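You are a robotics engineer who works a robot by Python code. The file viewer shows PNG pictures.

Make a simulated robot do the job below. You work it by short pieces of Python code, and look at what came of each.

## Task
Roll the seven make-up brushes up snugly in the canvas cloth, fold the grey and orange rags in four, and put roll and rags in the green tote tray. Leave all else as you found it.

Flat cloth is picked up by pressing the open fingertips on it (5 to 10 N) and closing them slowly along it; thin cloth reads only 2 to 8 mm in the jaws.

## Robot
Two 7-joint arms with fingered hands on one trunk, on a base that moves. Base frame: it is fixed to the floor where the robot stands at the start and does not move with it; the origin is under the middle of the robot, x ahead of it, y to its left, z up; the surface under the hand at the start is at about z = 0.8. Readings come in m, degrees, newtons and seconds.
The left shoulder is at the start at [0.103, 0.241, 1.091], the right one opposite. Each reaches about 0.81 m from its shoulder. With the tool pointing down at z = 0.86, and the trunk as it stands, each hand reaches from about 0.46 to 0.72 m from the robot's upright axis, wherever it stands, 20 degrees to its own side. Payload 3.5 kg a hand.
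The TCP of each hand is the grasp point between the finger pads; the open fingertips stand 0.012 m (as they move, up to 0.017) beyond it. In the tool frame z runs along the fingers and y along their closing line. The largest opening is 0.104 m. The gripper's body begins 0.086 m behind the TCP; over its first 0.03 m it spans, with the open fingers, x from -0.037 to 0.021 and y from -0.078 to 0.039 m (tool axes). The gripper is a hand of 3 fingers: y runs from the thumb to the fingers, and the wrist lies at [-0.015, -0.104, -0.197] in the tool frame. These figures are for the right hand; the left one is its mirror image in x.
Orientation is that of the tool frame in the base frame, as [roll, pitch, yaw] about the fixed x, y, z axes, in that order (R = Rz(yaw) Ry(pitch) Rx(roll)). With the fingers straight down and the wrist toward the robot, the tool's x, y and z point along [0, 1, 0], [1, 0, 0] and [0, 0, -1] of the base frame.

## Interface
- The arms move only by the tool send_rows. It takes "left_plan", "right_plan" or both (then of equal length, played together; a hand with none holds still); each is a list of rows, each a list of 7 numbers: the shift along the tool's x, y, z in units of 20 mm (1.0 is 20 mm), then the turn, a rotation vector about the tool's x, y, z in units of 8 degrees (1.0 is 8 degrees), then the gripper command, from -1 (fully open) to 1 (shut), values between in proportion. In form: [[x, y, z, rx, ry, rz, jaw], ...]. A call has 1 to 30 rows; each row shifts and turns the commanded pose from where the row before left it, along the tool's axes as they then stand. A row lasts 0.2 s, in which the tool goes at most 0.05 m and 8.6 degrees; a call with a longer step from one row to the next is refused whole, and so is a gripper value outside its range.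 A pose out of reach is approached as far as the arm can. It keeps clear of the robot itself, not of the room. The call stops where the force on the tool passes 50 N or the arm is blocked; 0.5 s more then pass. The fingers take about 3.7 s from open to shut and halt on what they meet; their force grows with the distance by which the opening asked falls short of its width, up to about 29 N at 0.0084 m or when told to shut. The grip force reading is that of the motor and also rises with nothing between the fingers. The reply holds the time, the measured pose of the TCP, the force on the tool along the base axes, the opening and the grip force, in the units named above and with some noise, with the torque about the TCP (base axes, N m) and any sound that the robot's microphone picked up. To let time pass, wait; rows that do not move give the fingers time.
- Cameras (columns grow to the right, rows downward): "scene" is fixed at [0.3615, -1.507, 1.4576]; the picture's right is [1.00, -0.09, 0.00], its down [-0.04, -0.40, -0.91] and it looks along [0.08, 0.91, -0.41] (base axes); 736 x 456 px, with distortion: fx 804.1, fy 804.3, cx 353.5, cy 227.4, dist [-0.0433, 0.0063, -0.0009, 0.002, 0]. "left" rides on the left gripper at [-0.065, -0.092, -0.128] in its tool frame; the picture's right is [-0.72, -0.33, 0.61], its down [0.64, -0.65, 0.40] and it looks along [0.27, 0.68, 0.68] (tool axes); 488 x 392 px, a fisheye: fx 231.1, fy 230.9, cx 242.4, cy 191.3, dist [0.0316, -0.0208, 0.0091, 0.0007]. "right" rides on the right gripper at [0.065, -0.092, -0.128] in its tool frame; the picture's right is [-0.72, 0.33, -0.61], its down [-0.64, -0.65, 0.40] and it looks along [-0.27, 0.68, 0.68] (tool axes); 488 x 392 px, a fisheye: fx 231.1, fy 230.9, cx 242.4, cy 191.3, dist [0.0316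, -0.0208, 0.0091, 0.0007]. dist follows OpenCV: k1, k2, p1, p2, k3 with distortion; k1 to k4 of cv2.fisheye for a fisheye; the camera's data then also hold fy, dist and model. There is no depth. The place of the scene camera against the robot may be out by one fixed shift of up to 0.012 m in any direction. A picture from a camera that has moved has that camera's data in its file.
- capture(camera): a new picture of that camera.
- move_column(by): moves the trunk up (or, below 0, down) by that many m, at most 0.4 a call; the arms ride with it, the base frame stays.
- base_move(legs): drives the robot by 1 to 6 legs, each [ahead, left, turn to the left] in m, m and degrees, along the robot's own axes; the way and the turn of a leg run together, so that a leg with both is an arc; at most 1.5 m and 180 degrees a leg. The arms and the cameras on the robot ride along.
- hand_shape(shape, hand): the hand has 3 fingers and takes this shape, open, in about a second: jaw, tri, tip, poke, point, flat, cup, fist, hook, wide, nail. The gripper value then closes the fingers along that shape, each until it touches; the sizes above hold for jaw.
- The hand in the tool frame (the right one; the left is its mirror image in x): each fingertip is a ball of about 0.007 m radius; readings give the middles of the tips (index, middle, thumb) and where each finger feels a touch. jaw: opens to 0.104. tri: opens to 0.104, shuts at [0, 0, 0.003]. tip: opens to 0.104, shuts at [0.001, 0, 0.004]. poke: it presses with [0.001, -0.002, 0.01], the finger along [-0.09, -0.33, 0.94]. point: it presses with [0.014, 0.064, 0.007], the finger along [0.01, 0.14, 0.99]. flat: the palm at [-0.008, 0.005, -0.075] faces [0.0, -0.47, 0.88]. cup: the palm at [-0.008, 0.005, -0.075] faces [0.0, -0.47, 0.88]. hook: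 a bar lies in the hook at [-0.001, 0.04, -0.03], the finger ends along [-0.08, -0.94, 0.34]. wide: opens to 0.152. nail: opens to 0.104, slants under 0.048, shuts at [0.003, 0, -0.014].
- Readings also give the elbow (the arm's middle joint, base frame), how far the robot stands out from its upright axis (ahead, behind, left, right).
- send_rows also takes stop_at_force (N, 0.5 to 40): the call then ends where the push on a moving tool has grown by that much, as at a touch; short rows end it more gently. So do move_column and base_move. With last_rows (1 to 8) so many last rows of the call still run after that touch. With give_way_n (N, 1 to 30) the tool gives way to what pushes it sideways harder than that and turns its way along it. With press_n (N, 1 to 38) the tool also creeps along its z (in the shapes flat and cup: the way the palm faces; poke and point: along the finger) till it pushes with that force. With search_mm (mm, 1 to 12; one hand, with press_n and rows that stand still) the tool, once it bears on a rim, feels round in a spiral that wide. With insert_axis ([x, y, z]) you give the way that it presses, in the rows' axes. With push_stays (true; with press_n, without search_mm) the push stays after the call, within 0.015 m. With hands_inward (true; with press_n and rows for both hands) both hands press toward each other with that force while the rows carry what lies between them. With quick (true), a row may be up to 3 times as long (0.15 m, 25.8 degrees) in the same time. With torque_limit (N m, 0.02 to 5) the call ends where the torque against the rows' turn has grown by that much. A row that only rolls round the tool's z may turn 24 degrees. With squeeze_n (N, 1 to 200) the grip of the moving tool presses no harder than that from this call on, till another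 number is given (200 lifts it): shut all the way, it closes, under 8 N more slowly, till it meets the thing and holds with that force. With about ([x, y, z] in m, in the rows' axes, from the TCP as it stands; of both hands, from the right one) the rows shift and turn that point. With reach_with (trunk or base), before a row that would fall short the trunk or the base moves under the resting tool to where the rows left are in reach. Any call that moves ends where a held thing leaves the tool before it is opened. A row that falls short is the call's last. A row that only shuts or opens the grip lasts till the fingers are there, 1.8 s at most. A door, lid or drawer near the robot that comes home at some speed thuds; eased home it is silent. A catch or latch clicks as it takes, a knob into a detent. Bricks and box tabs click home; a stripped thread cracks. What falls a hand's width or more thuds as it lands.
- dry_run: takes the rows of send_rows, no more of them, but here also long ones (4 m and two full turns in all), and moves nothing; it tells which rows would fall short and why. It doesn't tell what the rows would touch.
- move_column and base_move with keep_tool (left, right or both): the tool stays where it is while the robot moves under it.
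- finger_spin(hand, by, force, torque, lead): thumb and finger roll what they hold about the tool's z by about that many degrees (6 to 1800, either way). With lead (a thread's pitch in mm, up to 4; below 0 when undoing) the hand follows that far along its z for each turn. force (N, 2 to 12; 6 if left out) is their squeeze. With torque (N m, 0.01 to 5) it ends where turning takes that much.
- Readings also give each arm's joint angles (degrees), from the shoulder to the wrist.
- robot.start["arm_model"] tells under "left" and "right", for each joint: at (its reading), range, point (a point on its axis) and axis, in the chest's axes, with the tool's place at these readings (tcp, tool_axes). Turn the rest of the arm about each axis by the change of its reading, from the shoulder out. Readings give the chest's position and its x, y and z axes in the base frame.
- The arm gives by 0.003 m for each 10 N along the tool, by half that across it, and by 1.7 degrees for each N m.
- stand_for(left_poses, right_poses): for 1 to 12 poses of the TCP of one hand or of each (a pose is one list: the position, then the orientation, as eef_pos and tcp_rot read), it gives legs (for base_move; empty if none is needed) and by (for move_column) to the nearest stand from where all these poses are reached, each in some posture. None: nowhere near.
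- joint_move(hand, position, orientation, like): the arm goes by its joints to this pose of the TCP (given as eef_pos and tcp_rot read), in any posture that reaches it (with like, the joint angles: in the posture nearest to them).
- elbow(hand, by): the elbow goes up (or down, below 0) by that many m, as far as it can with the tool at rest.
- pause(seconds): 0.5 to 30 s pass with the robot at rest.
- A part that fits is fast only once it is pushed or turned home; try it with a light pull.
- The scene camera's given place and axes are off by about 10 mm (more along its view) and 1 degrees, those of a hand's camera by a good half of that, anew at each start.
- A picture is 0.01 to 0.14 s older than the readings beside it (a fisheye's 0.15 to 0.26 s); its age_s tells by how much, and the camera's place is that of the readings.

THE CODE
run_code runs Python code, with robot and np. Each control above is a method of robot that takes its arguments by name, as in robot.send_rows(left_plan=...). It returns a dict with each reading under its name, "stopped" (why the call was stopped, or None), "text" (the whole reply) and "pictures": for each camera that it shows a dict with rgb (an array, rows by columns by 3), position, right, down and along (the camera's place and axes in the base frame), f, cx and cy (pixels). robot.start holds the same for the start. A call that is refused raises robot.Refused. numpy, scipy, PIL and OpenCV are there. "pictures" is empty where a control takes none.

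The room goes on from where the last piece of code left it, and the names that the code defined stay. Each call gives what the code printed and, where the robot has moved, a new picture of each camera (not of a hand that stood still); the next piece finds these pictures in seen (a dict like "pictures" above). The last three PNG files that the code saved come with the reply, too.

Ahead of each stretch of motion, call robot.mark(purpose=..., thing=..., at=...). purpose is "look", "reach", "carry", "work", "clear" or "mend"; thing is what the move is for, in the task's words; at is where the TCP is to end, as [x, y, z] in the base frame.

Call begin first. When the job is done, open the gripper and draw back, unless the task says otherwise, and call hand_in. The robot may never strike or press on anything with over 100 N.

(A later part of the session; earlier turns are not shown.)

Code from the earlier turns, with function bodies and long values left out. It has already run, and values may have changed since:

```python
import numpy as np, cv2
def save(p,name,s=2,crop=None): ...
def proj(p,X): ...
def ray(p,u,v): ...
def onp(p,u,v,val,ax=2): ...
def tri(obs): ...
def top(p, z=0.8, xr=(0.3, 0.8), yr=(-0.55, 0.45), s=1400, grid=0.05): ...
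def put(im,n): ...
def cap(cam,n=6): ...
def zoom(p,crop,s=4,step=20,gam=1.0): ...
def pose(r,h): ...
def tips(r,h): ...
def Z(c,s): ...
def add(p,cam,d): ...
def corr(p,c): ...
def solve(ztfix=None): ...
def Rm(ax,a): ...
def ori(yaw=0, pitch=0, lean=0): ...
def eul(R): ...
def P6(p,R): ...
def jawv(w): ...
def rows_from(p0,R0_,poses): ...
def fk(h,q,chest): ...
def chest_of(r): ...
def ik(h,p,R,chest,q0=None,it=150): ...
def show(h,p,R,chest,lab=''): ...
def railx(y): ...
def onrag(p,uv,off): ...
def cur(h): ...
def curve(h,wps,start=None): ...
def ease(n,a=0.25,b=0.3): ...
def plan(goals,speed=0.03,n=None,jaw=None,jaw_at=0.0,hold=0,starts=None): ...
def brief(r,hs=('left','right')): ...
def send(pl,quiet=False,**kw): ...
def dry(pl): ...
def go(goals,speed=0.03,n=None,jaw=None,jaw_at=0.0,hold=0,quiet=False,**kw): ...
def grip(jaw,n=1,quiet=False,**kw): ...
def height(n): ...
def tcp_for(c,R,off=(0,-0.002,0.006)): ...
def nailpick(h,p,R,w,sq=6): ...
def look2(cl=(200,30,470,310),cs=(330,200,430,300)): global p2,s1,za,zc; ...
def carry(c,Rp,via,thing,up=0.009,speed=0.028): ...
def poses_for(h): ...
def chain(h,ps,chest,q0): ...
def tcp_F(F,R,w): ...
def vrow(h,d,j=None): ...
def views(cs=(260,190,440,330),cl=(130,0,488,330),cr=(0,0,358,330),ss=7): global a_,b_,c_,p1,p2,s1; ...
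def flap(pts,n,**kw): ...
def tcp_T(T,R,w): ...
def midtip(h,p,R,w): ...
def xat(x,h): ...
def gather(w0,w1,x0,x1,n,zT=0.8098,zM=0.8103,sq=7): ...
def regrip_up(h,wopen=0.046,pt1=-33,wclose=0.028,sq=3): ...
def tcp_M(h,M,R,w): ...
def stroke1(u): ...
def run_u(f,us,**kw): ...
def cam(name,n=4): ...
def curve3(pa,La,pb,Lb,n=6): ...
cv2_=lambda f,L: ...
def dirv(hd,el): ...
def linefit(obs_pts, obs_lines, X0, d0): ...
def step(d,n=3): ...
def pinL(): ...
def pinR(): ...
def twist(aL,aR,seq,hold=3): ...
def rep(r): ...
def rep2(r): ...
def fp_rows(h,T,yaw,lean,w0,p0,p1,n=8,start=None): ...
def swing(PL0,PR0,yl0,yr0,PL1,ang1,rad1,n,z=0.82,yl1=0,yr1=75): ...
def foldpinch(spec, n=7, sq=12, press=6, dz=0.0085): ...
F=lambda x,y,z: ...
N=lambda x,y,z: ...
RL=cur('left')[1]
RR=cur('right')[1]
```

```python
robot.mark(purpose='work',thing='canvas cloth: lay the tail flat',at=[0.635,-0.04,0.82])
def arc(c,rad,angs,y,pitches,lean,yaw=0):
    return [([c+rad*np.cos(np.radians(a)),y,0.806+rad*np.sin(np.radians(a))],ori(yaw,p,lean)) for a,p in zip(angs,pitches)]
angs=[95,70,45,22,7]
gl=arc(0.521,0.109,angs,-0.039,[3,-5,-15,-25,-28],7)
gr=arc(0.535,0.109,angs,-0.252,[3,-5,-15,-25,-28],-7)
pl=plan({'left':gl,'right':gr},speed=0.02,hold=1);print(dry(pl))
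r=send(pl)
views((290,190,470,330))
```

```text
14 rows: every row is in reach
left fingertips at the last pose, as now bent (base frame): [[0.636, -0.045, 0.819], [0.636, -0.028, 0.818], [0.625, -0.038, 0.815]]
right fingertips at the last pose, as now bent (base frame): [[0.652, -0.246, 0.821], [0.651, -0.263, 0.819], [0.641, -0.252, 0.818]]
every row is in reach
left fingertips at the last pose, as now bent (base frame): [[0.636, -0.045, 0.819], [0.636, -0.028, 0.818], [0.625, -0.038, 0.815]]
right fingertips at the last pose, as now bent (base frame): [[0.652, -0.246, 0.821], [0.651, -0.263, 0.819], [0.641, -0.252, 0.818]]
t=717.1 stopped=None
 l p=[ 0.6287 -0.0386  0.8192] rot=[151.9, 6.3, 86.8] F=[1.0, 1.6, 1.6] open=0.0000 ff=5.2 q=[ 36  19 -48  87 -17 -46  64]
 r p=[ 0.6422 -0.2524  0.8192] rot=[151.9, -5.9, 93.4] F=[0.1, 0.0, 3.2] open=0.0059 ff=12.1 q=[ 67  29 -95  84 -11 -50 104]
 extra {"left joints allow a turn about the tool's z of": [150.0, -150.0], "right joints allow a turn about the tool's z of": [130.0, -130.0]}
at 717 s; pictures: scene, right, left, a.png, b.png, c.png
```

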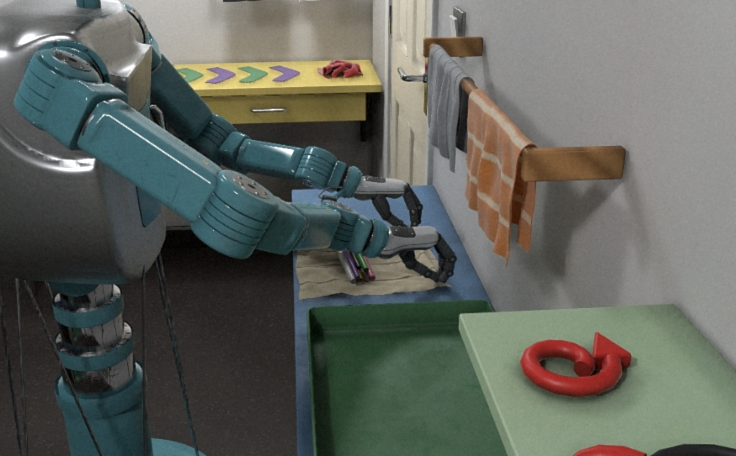

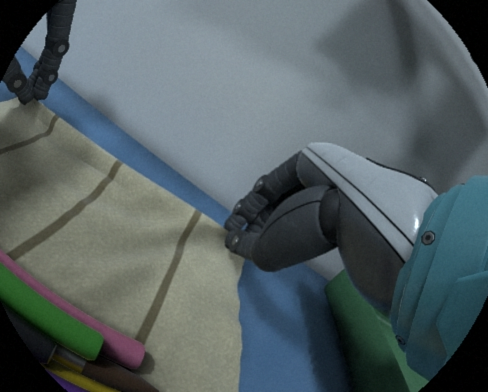

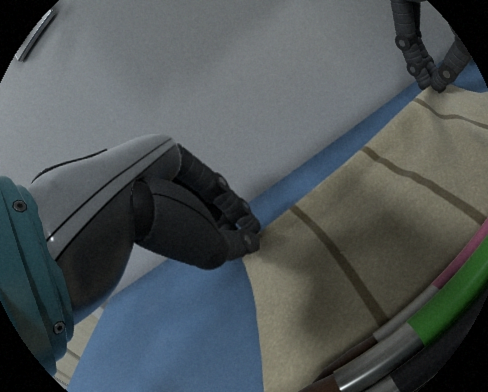

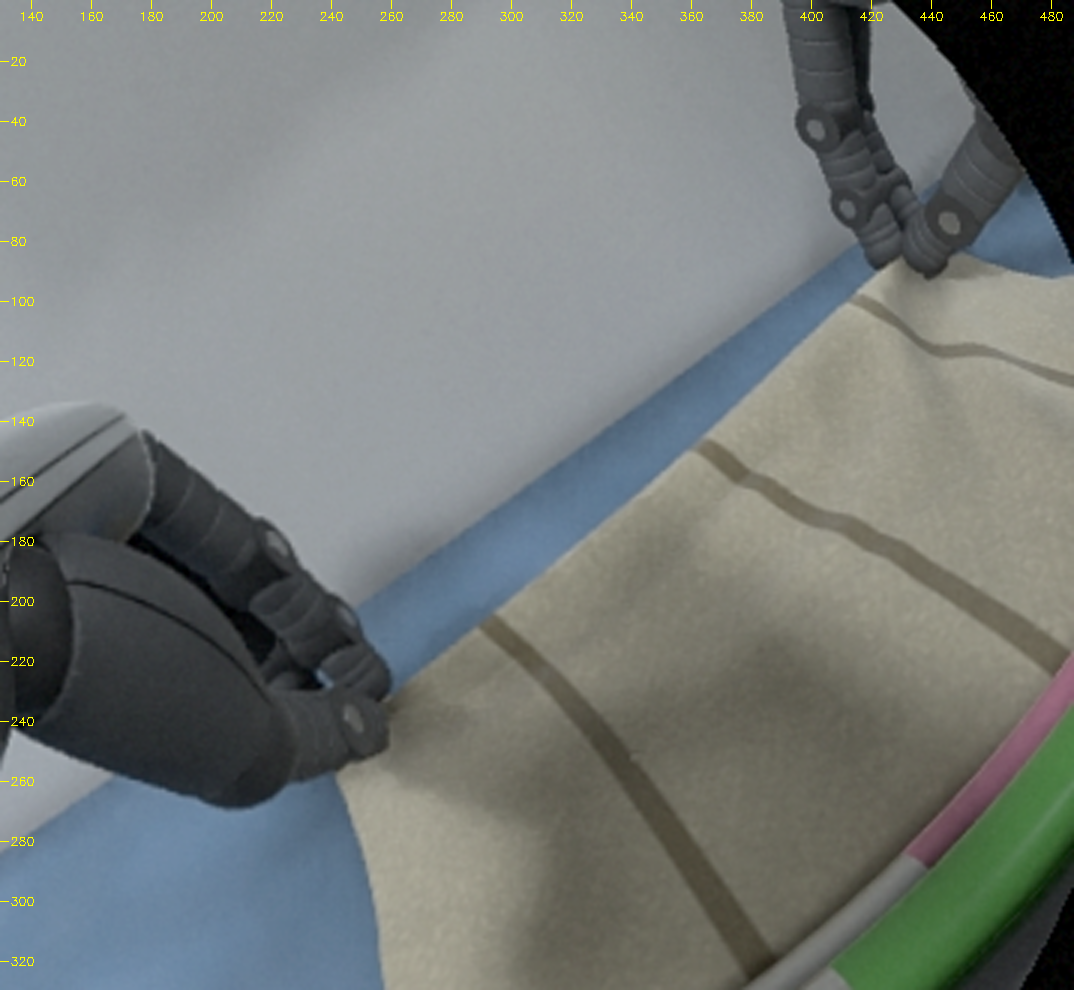

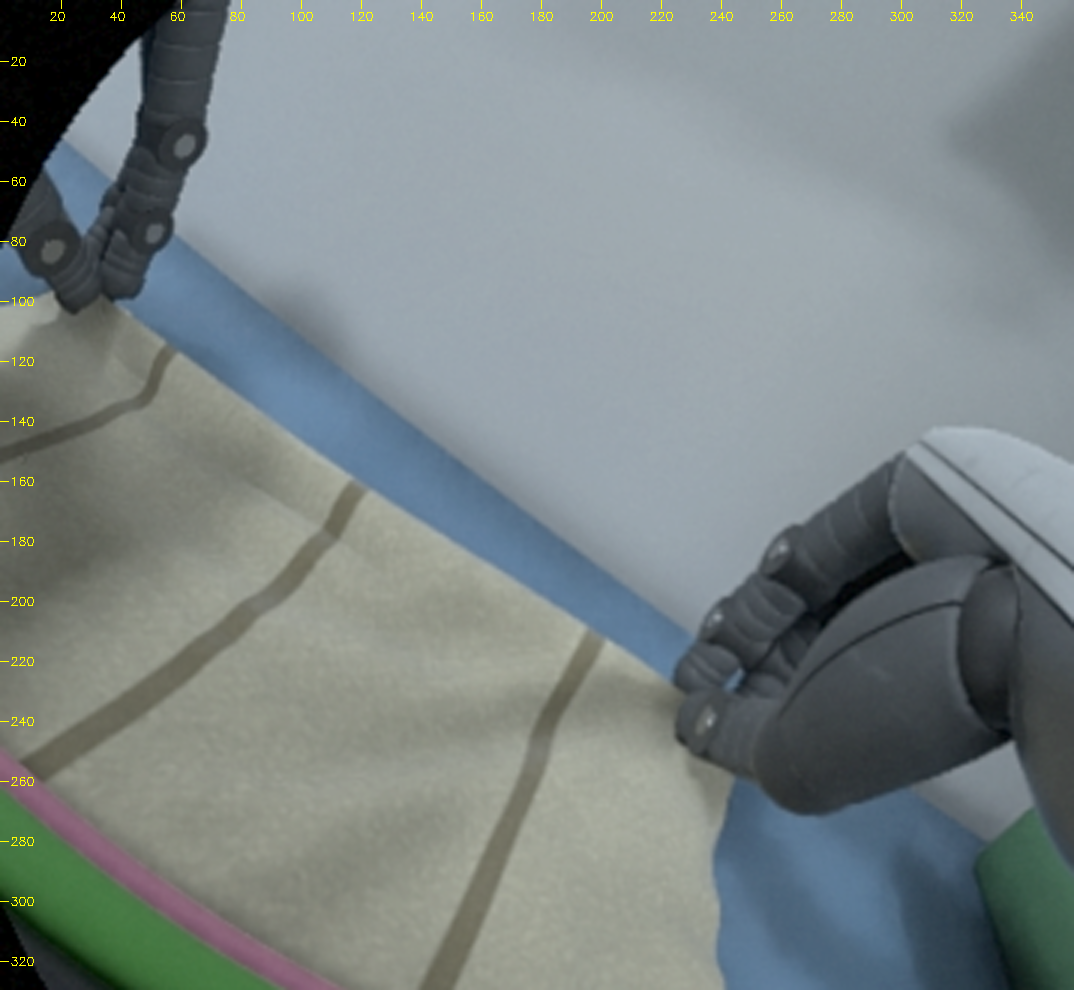

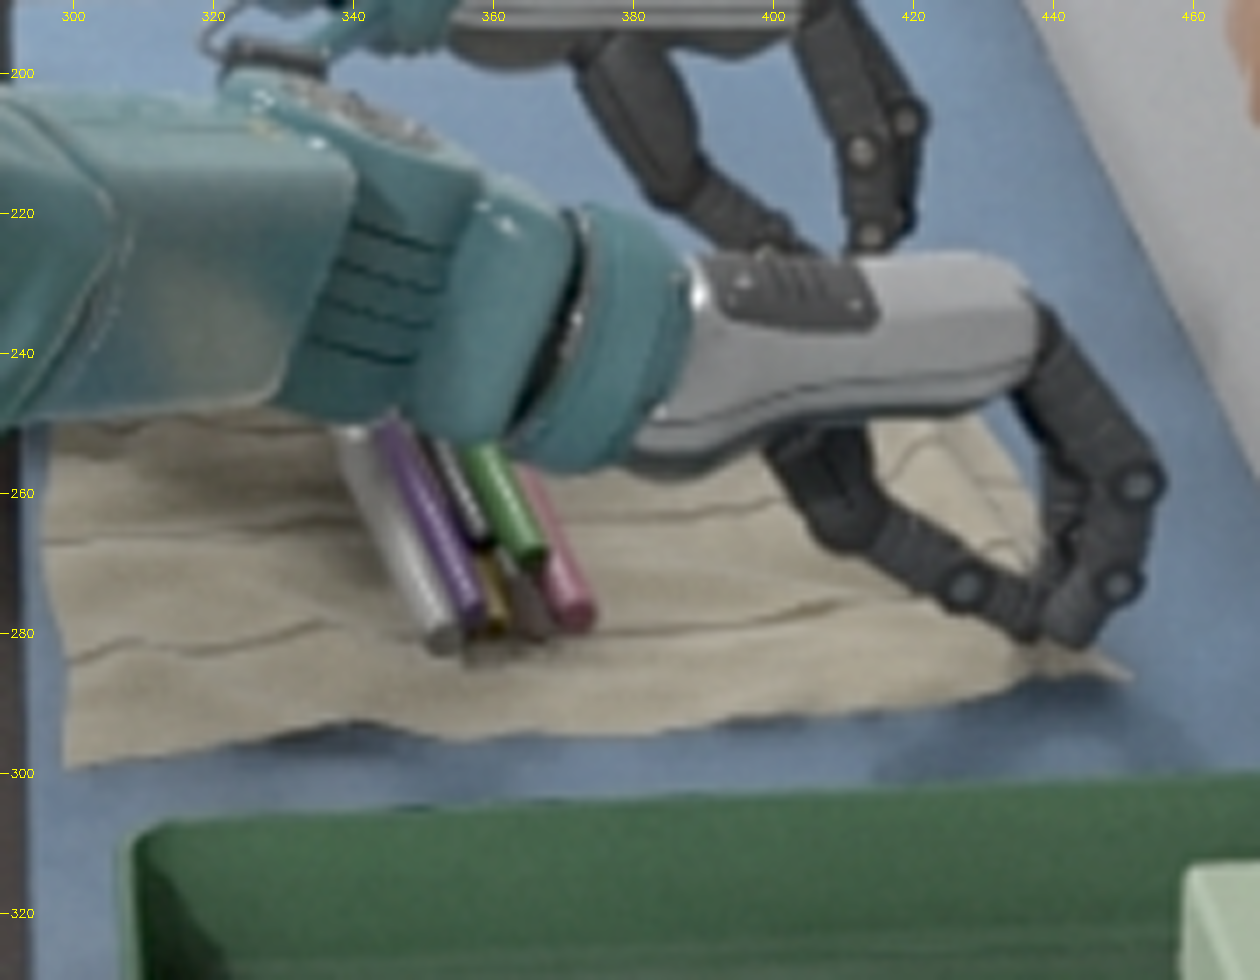

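```python
robot.mark(purpose='clear',thing='canvas cloth',at=[0.62,-0.04,0.86])
r=grip({'left':jawv(0.016),'right':jawv(0.018)},n=1,quiet=True)
robot.mark(purpose='reach',thing='near edge of the canvas cloth',at=[0.415,-0.06,0.87])
pl=plan({'left':[([0.627,-0.039,0.845],ori(0,-26,7)),([0.56,-0.045,0.885],ori(0,-15,8)),([0.425,-0.055,0.875],ori(0,-20,9))],
         'right':[([0.640,-0.252,0.845],ori(0,-26,-7)),([0.57,-0.247,0.885],ori(0,-15,-8)),([0.425,-0.24,0.875],ori(0,-20,-9))]},speed=0.032,jaw={'left':jawv(0.022),'right':jawv(0.022)},hold=1)
print(dry(pl))
r=send(pl)
s1=cam('scene');p2=cam('left');p1=cam('right')
A=top(p2,0.802,(0.36,0.70),(-0.31,0.02),2600,0.02);B=top(p1,0.802,(0.36,0.70),(-0.31,0.02),2600,0.02)
put(np.hstack([A,B]),'a.png')
put(zoom(p2,(200,20,488,330),3,gam=0.7),'b.png')
put(zoom(s1,(280,190,460,330),7,gam=0.7),'c.png')
```

```text
12 rows: every row is in reach
left fingertips at the last pose, as now bent (base frame): [[0.44, -0.062, 0.877], [0.441, -0.045, 0.874], [0.412, -0.055, 0.866]]
right fingertips at the last pose, as now bent (base frame): [[0.442, -0.233, 0.878], [0.442, -0.25, 0.875], [0.411, -0.239, 0.867]]
every row is in reach
left fingertips at the last pose, as now bent (base frame): [[0.44, -0.062, 0.877], [0.441, -0.045, 0.874], [0.412, -0.055, 0.866]]
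right fingertips at the last pose, as now bent (base frame): [[0.442, -0.233, 0.878], [0.442, -0.25, 0.875], [0.411, -0.239, 0.867]]
t=721.0 stopped=None
 l p=[ 0.425  -0.0554  0.875 ] rot=[159.6, 8.3, 86.8] F=[1.1, 1.9, 1.4] open=0.0226 ff=0.0 q=[ 20  30 -55 134 -18 -80  64]
 r p=[ 0.4251 -0.2397  0.8754] rot=[160.1, -8.7, 92.9] F=[1.0, 0.1, 2.1] open=0.0229 ff=0.1 q=[  66   42 -102  136   -8  -87  104]
 extra {"left joints allow a turn about the tool's z of": [330.0, -60.0], "right joints allow a turn about the tool's z of": [70.0, -350.0]}
at 721 s; pictures: scene, right, left, a.png, b.png, c.png
```

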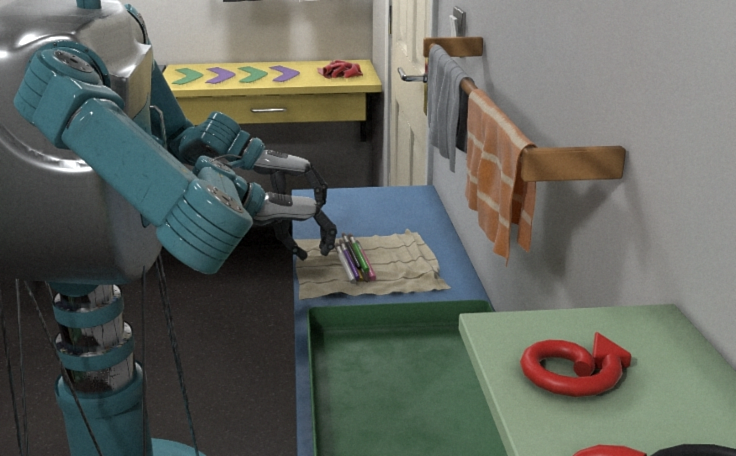

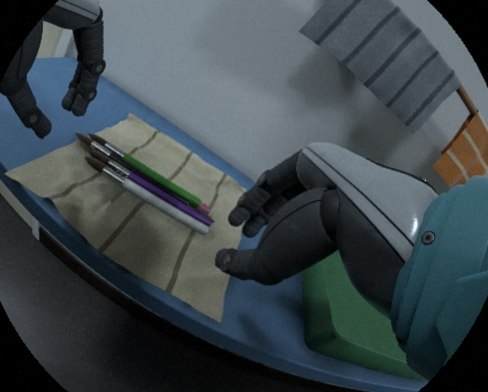

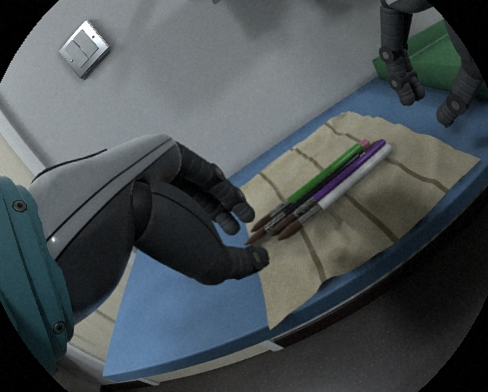

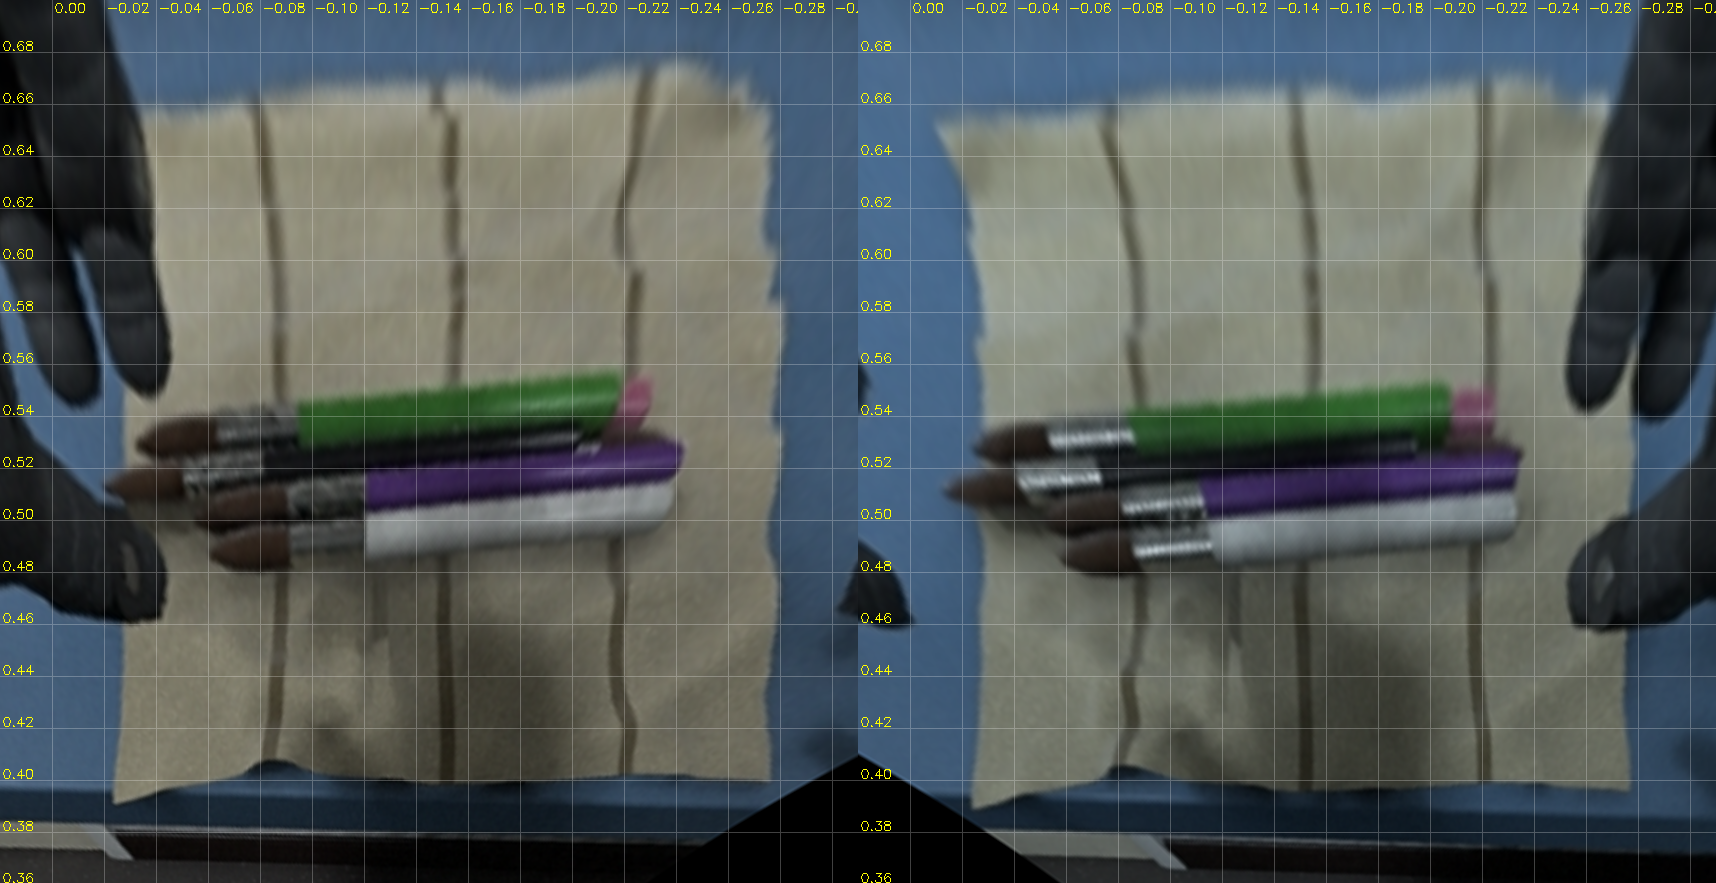

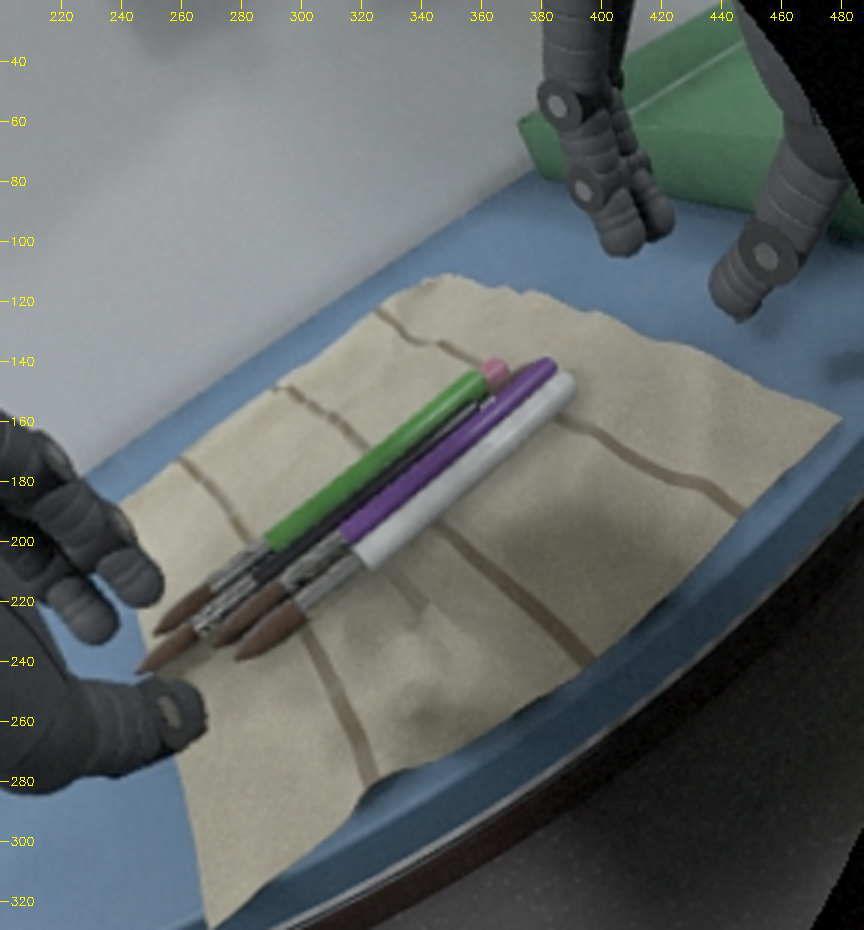

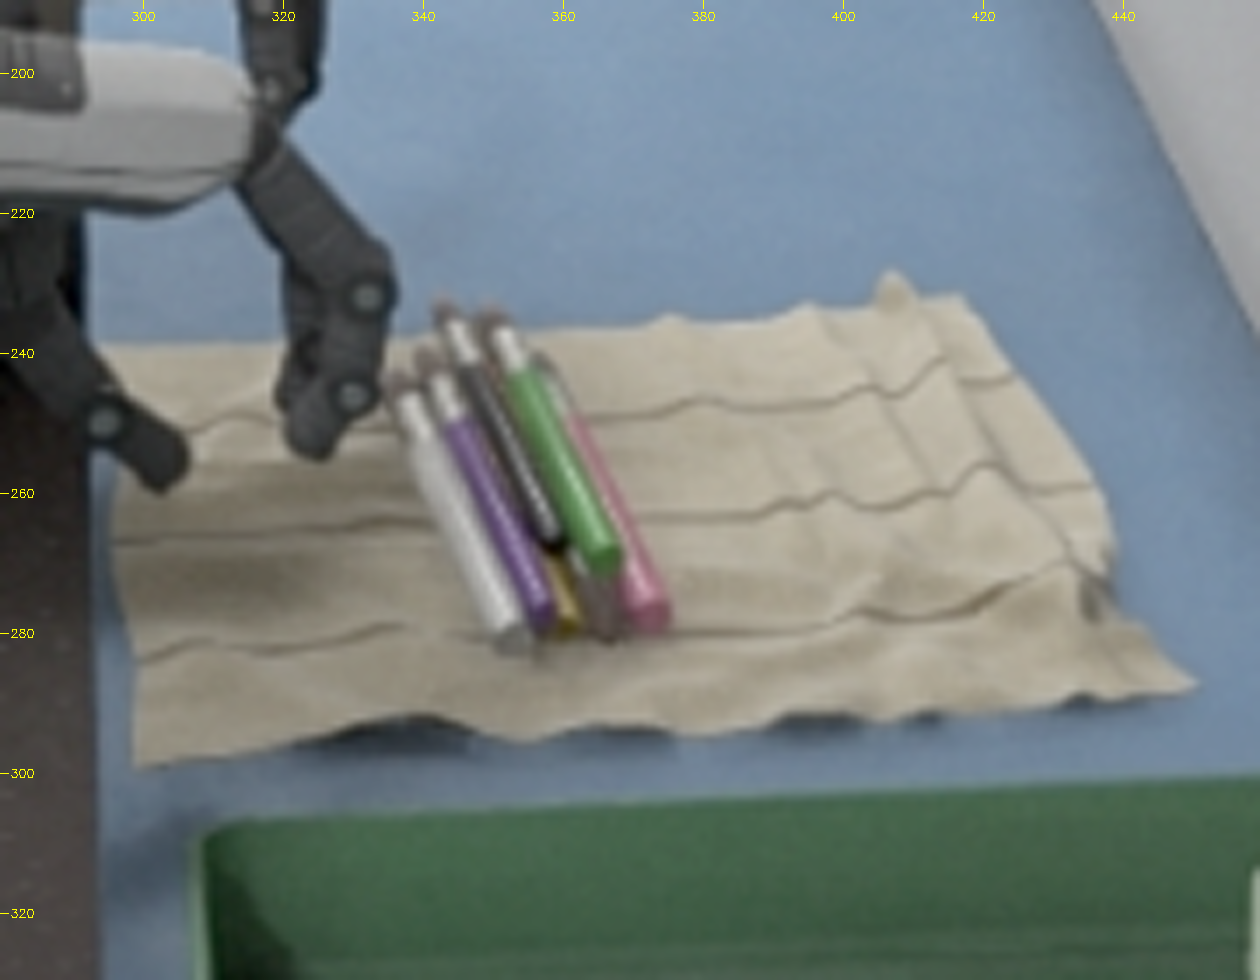

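```python
def tri2(a,b,z=0.802):
    ua=proj(p2,np.array([a[0],a[1],z]));ub=proj(p1,np.array([b[0],b[1],z]))
    return tri([(p2,*ua),(p1,*ub)])
for nm,a,b in [('black tip',(0.5123,-0.0205),(0.5105,-0.0132)),('green tip',(0.5290,-0.0325),(0.5262,-0.0245)),('purple tip',(0.5025,-0.054),(0.5025,-0.050)),('white tip',(0.488,-0.0605),(0.4885,-0.058)),
               ('black ferrule',(0.520,-0.082),(0.519,-0.0735)),('green ferrule',(0.537,-0.0945),(0.5335,-0.0855)),('green end',(0.548,-0.218),(0.544,-0.207)),('pink end',(0.548,-0.231),(0.544,-0.224)),('white end',(0.509,-0.239),(0.503,-0.233)),('purple end',(0.524,-0.2425),(0.519,-0.235)),
               ('near L',(0.391,-0.024),(0.389,-0.024)),('near R',(0.400,-0.276),(0.396,-0.277)),('near Lstripe',(0.408,-0.084),(0.406,-0.083)),('near Rstripe',(0.403,-0.222),(0.399,-0.221))]:
    print(nm,tri2(a,b))
```

```text
black tip (array([ 0.4946, -0.0265,  0.8151]), [array([0.1, 0.4]), array([ 0.4, -0.2])])
green tip (array([ 0.5076, -0.0381,  0.8165]), [array([0.2, 0.6]), array([ 0.4, -0.3])])
purple tip (array([ 0.4948, -0.0554,  0.8082]), [array([-0.2,  0.1]), array([0.2, 0.2])])
white tip (array([ 0.4844, -0.061 ,  0.8054]), [array([-0.3, -0. ]), array([0.1, 0.3])])
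black ferrule (array([ 0.501 , -0.0831,  0.8159]), [array([-0.1,  0.3]), array([0.3, 0. ])])
green ferrule (array([ 0.5137, -0.0946,  0.8172]), [array([0.2, 0.7]), array([ 0.5, -0.4])])
green end (array([ 0.5229, -0.2062,  0.8176]), [array([0.3, 0.7]), array([ 0.5, -0.5])])
pink end (array([ 0.5323, -0.2228,  0.8112]), [array([0.3, 0.7]), array([ 0.6, -0.5])])
white end (array([ 0.4973, -0.2319,  0.8089]), [array([0.8, 1.3]), array([ 0.9, -1.2])])
purple end (array([ 0.5087, -0.2332,  0.8115]), [array([0.5, 1. ]), array([ 0.7, -0.9])])
near L (array([ 0.3897, -0.0243,  0.8025]), [array([0.3, 0.9]), array([ 0.7, -0.5])])
near R (array([ 0.4008, -0.2795,  0.7976]), [array([1. , 1.3]), array([ 0.8, -1.6])])
near Lstripe (array([ 0.4058, -0.084 ,  0.8038]), [array([0.4, 0.9]), array([ 0.7, -0.6])])
near Rstripe (array([ 0.401 , -0.2212,  0.8019]), [array([1. , 1.5]), array([ 1. , -1.6])])
at 721 s; pictures: none, as the robot has not moved
```

```python
robot.mark(purpose='work',thing='make-up brushes: push the tips flush',at=[0.503,-0.046,0.819])
R=ori(5,2,5)
pl=plan({'left':[([0.47,-0.015,0.862],ori(3,-6,7)),([0.498,0.003,0.835],R),([0.4995,-0.004,0.8195],R)]},speed=0.022,jaw={'left':jawv(0.001)},hold=1)
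r=send(pl,squeeze_n=6);print(tips(r,'left').round(4).tolist())
views((280,190,460,330))
```

```text
t=723.5 stopped=None
 l p=[ 0.499  -0.0035  0.8188] rot=[-177.9, 5.0, 95.1] F=[0.0, 0.5, 0.3] open=0.0000 ff=2.5 q=[ 34  27 -45 110  13 -83  55]
 extra {"left joints allow a turn about the tool's z of": [210.0, -70.0]}
[[0.5028, -0.0091, 0.8148], [0.4997, 0.0079, 0.8149], [0.4928, -0.0046, 0.8156]]
at 724 s; pictures: scene, left, a.png, b.png, c.png
```

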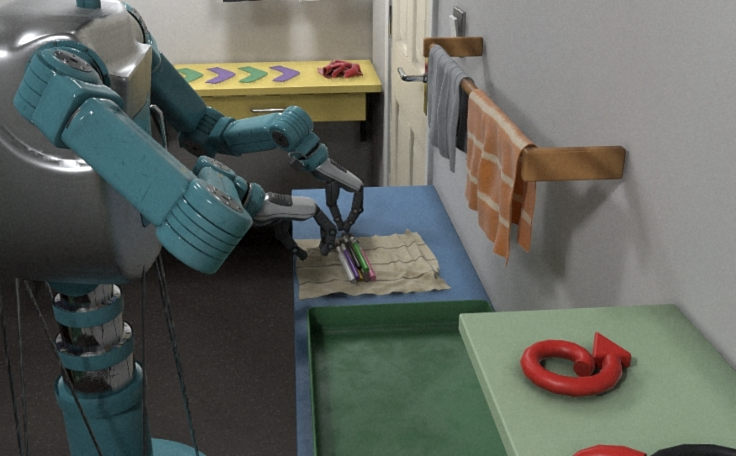

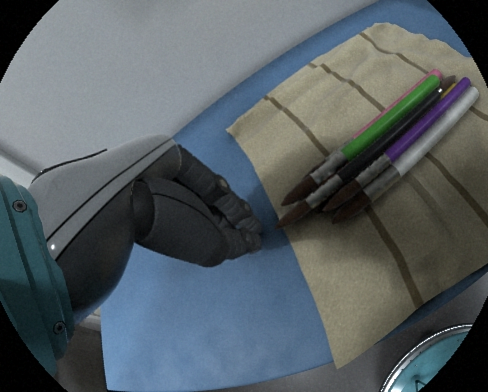

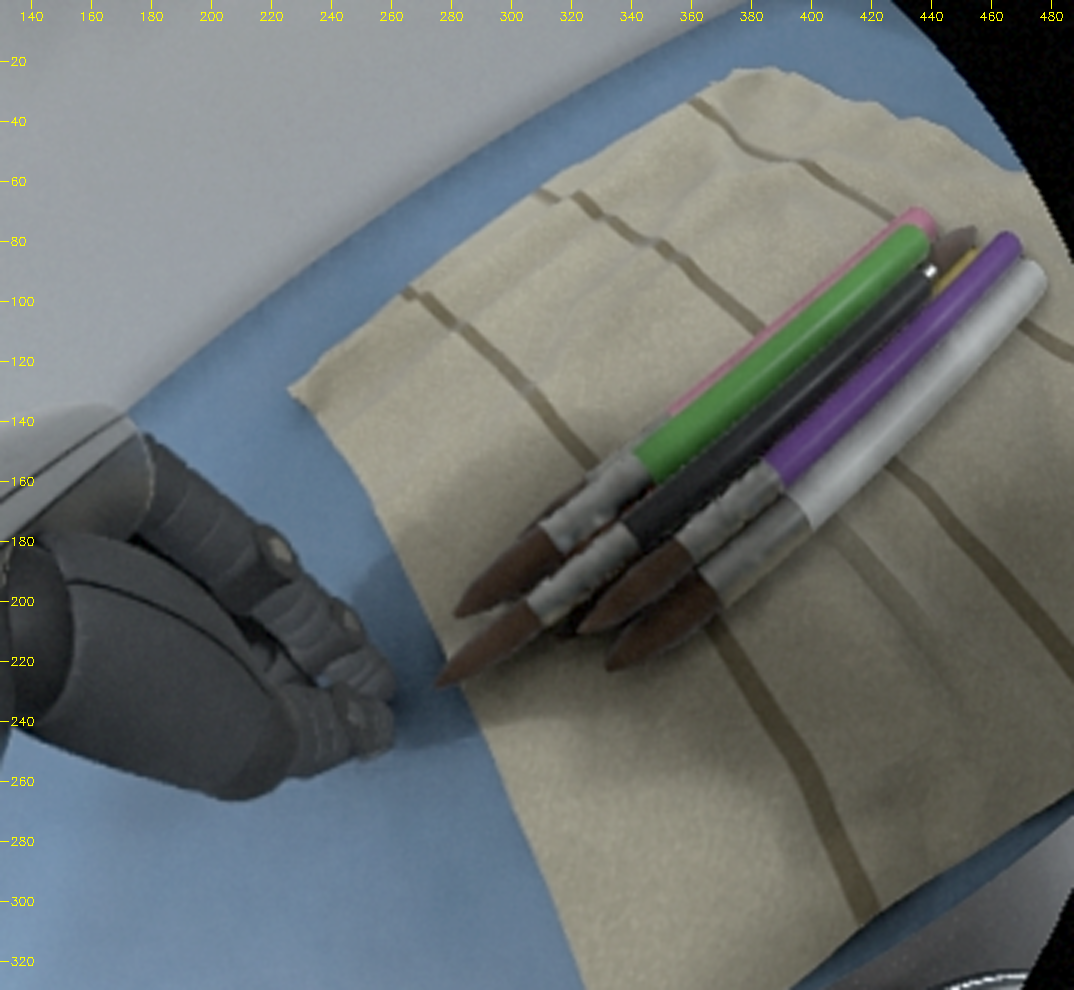

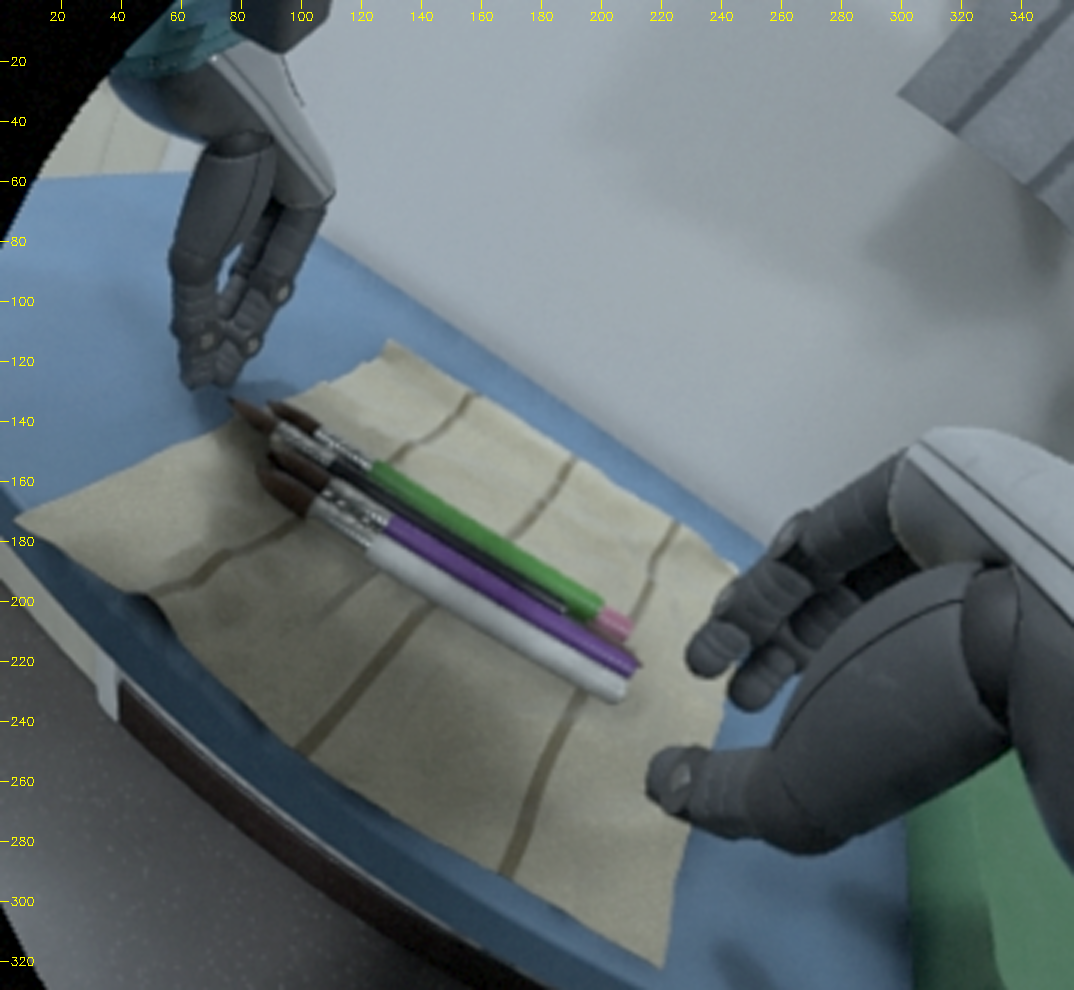

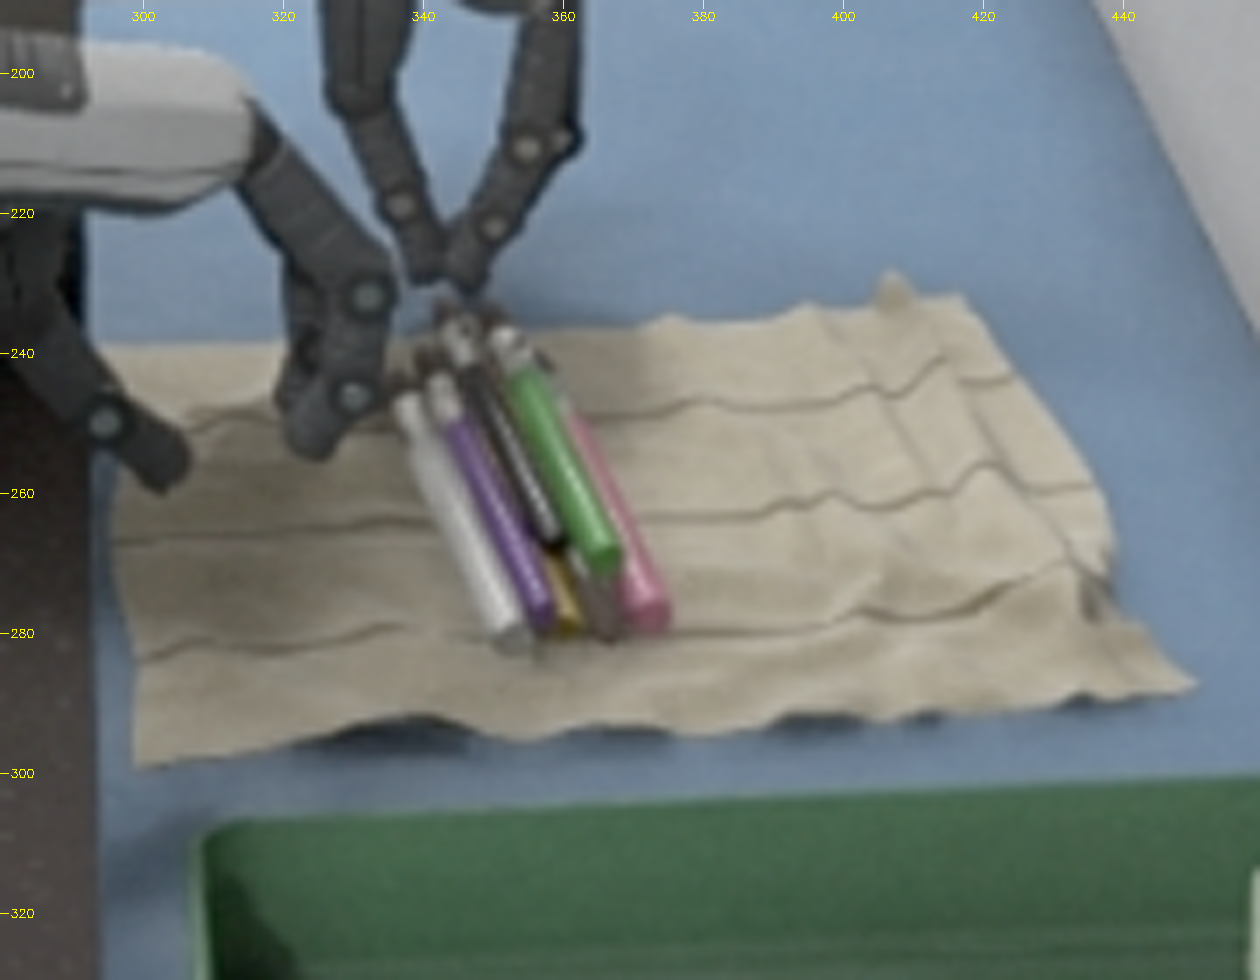

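```python
r=go({'left':[([0.5025,-0.014,0.8197],R),([0.5055,-0.046,0.8197],R)]},n=9,hold=1)
print(tips(r,'left').round(4).tolist())
views((280,190,460,330))
```

```text
t=725.6 stopped=None
 l p=[ 0.5058 -0.0465  0.8198] rot=[-177.9, 5.0, 95.1] F=[0.4, 0.5, 0.0] open=0.0000 ff=3.1 q=[ 37  21 -48 106  10 -85  57]
 extra {"left joints allow a turn about the tool's z of": [170.0, -60.0]}
[[0.5096, -0.0521, 0.8158], [0.5065, -0.0351, 0.8159], [0.5006, -0.0473, 0.817]]
at 726 s; pictures: scene, left, a.png, b.png, c.png
```

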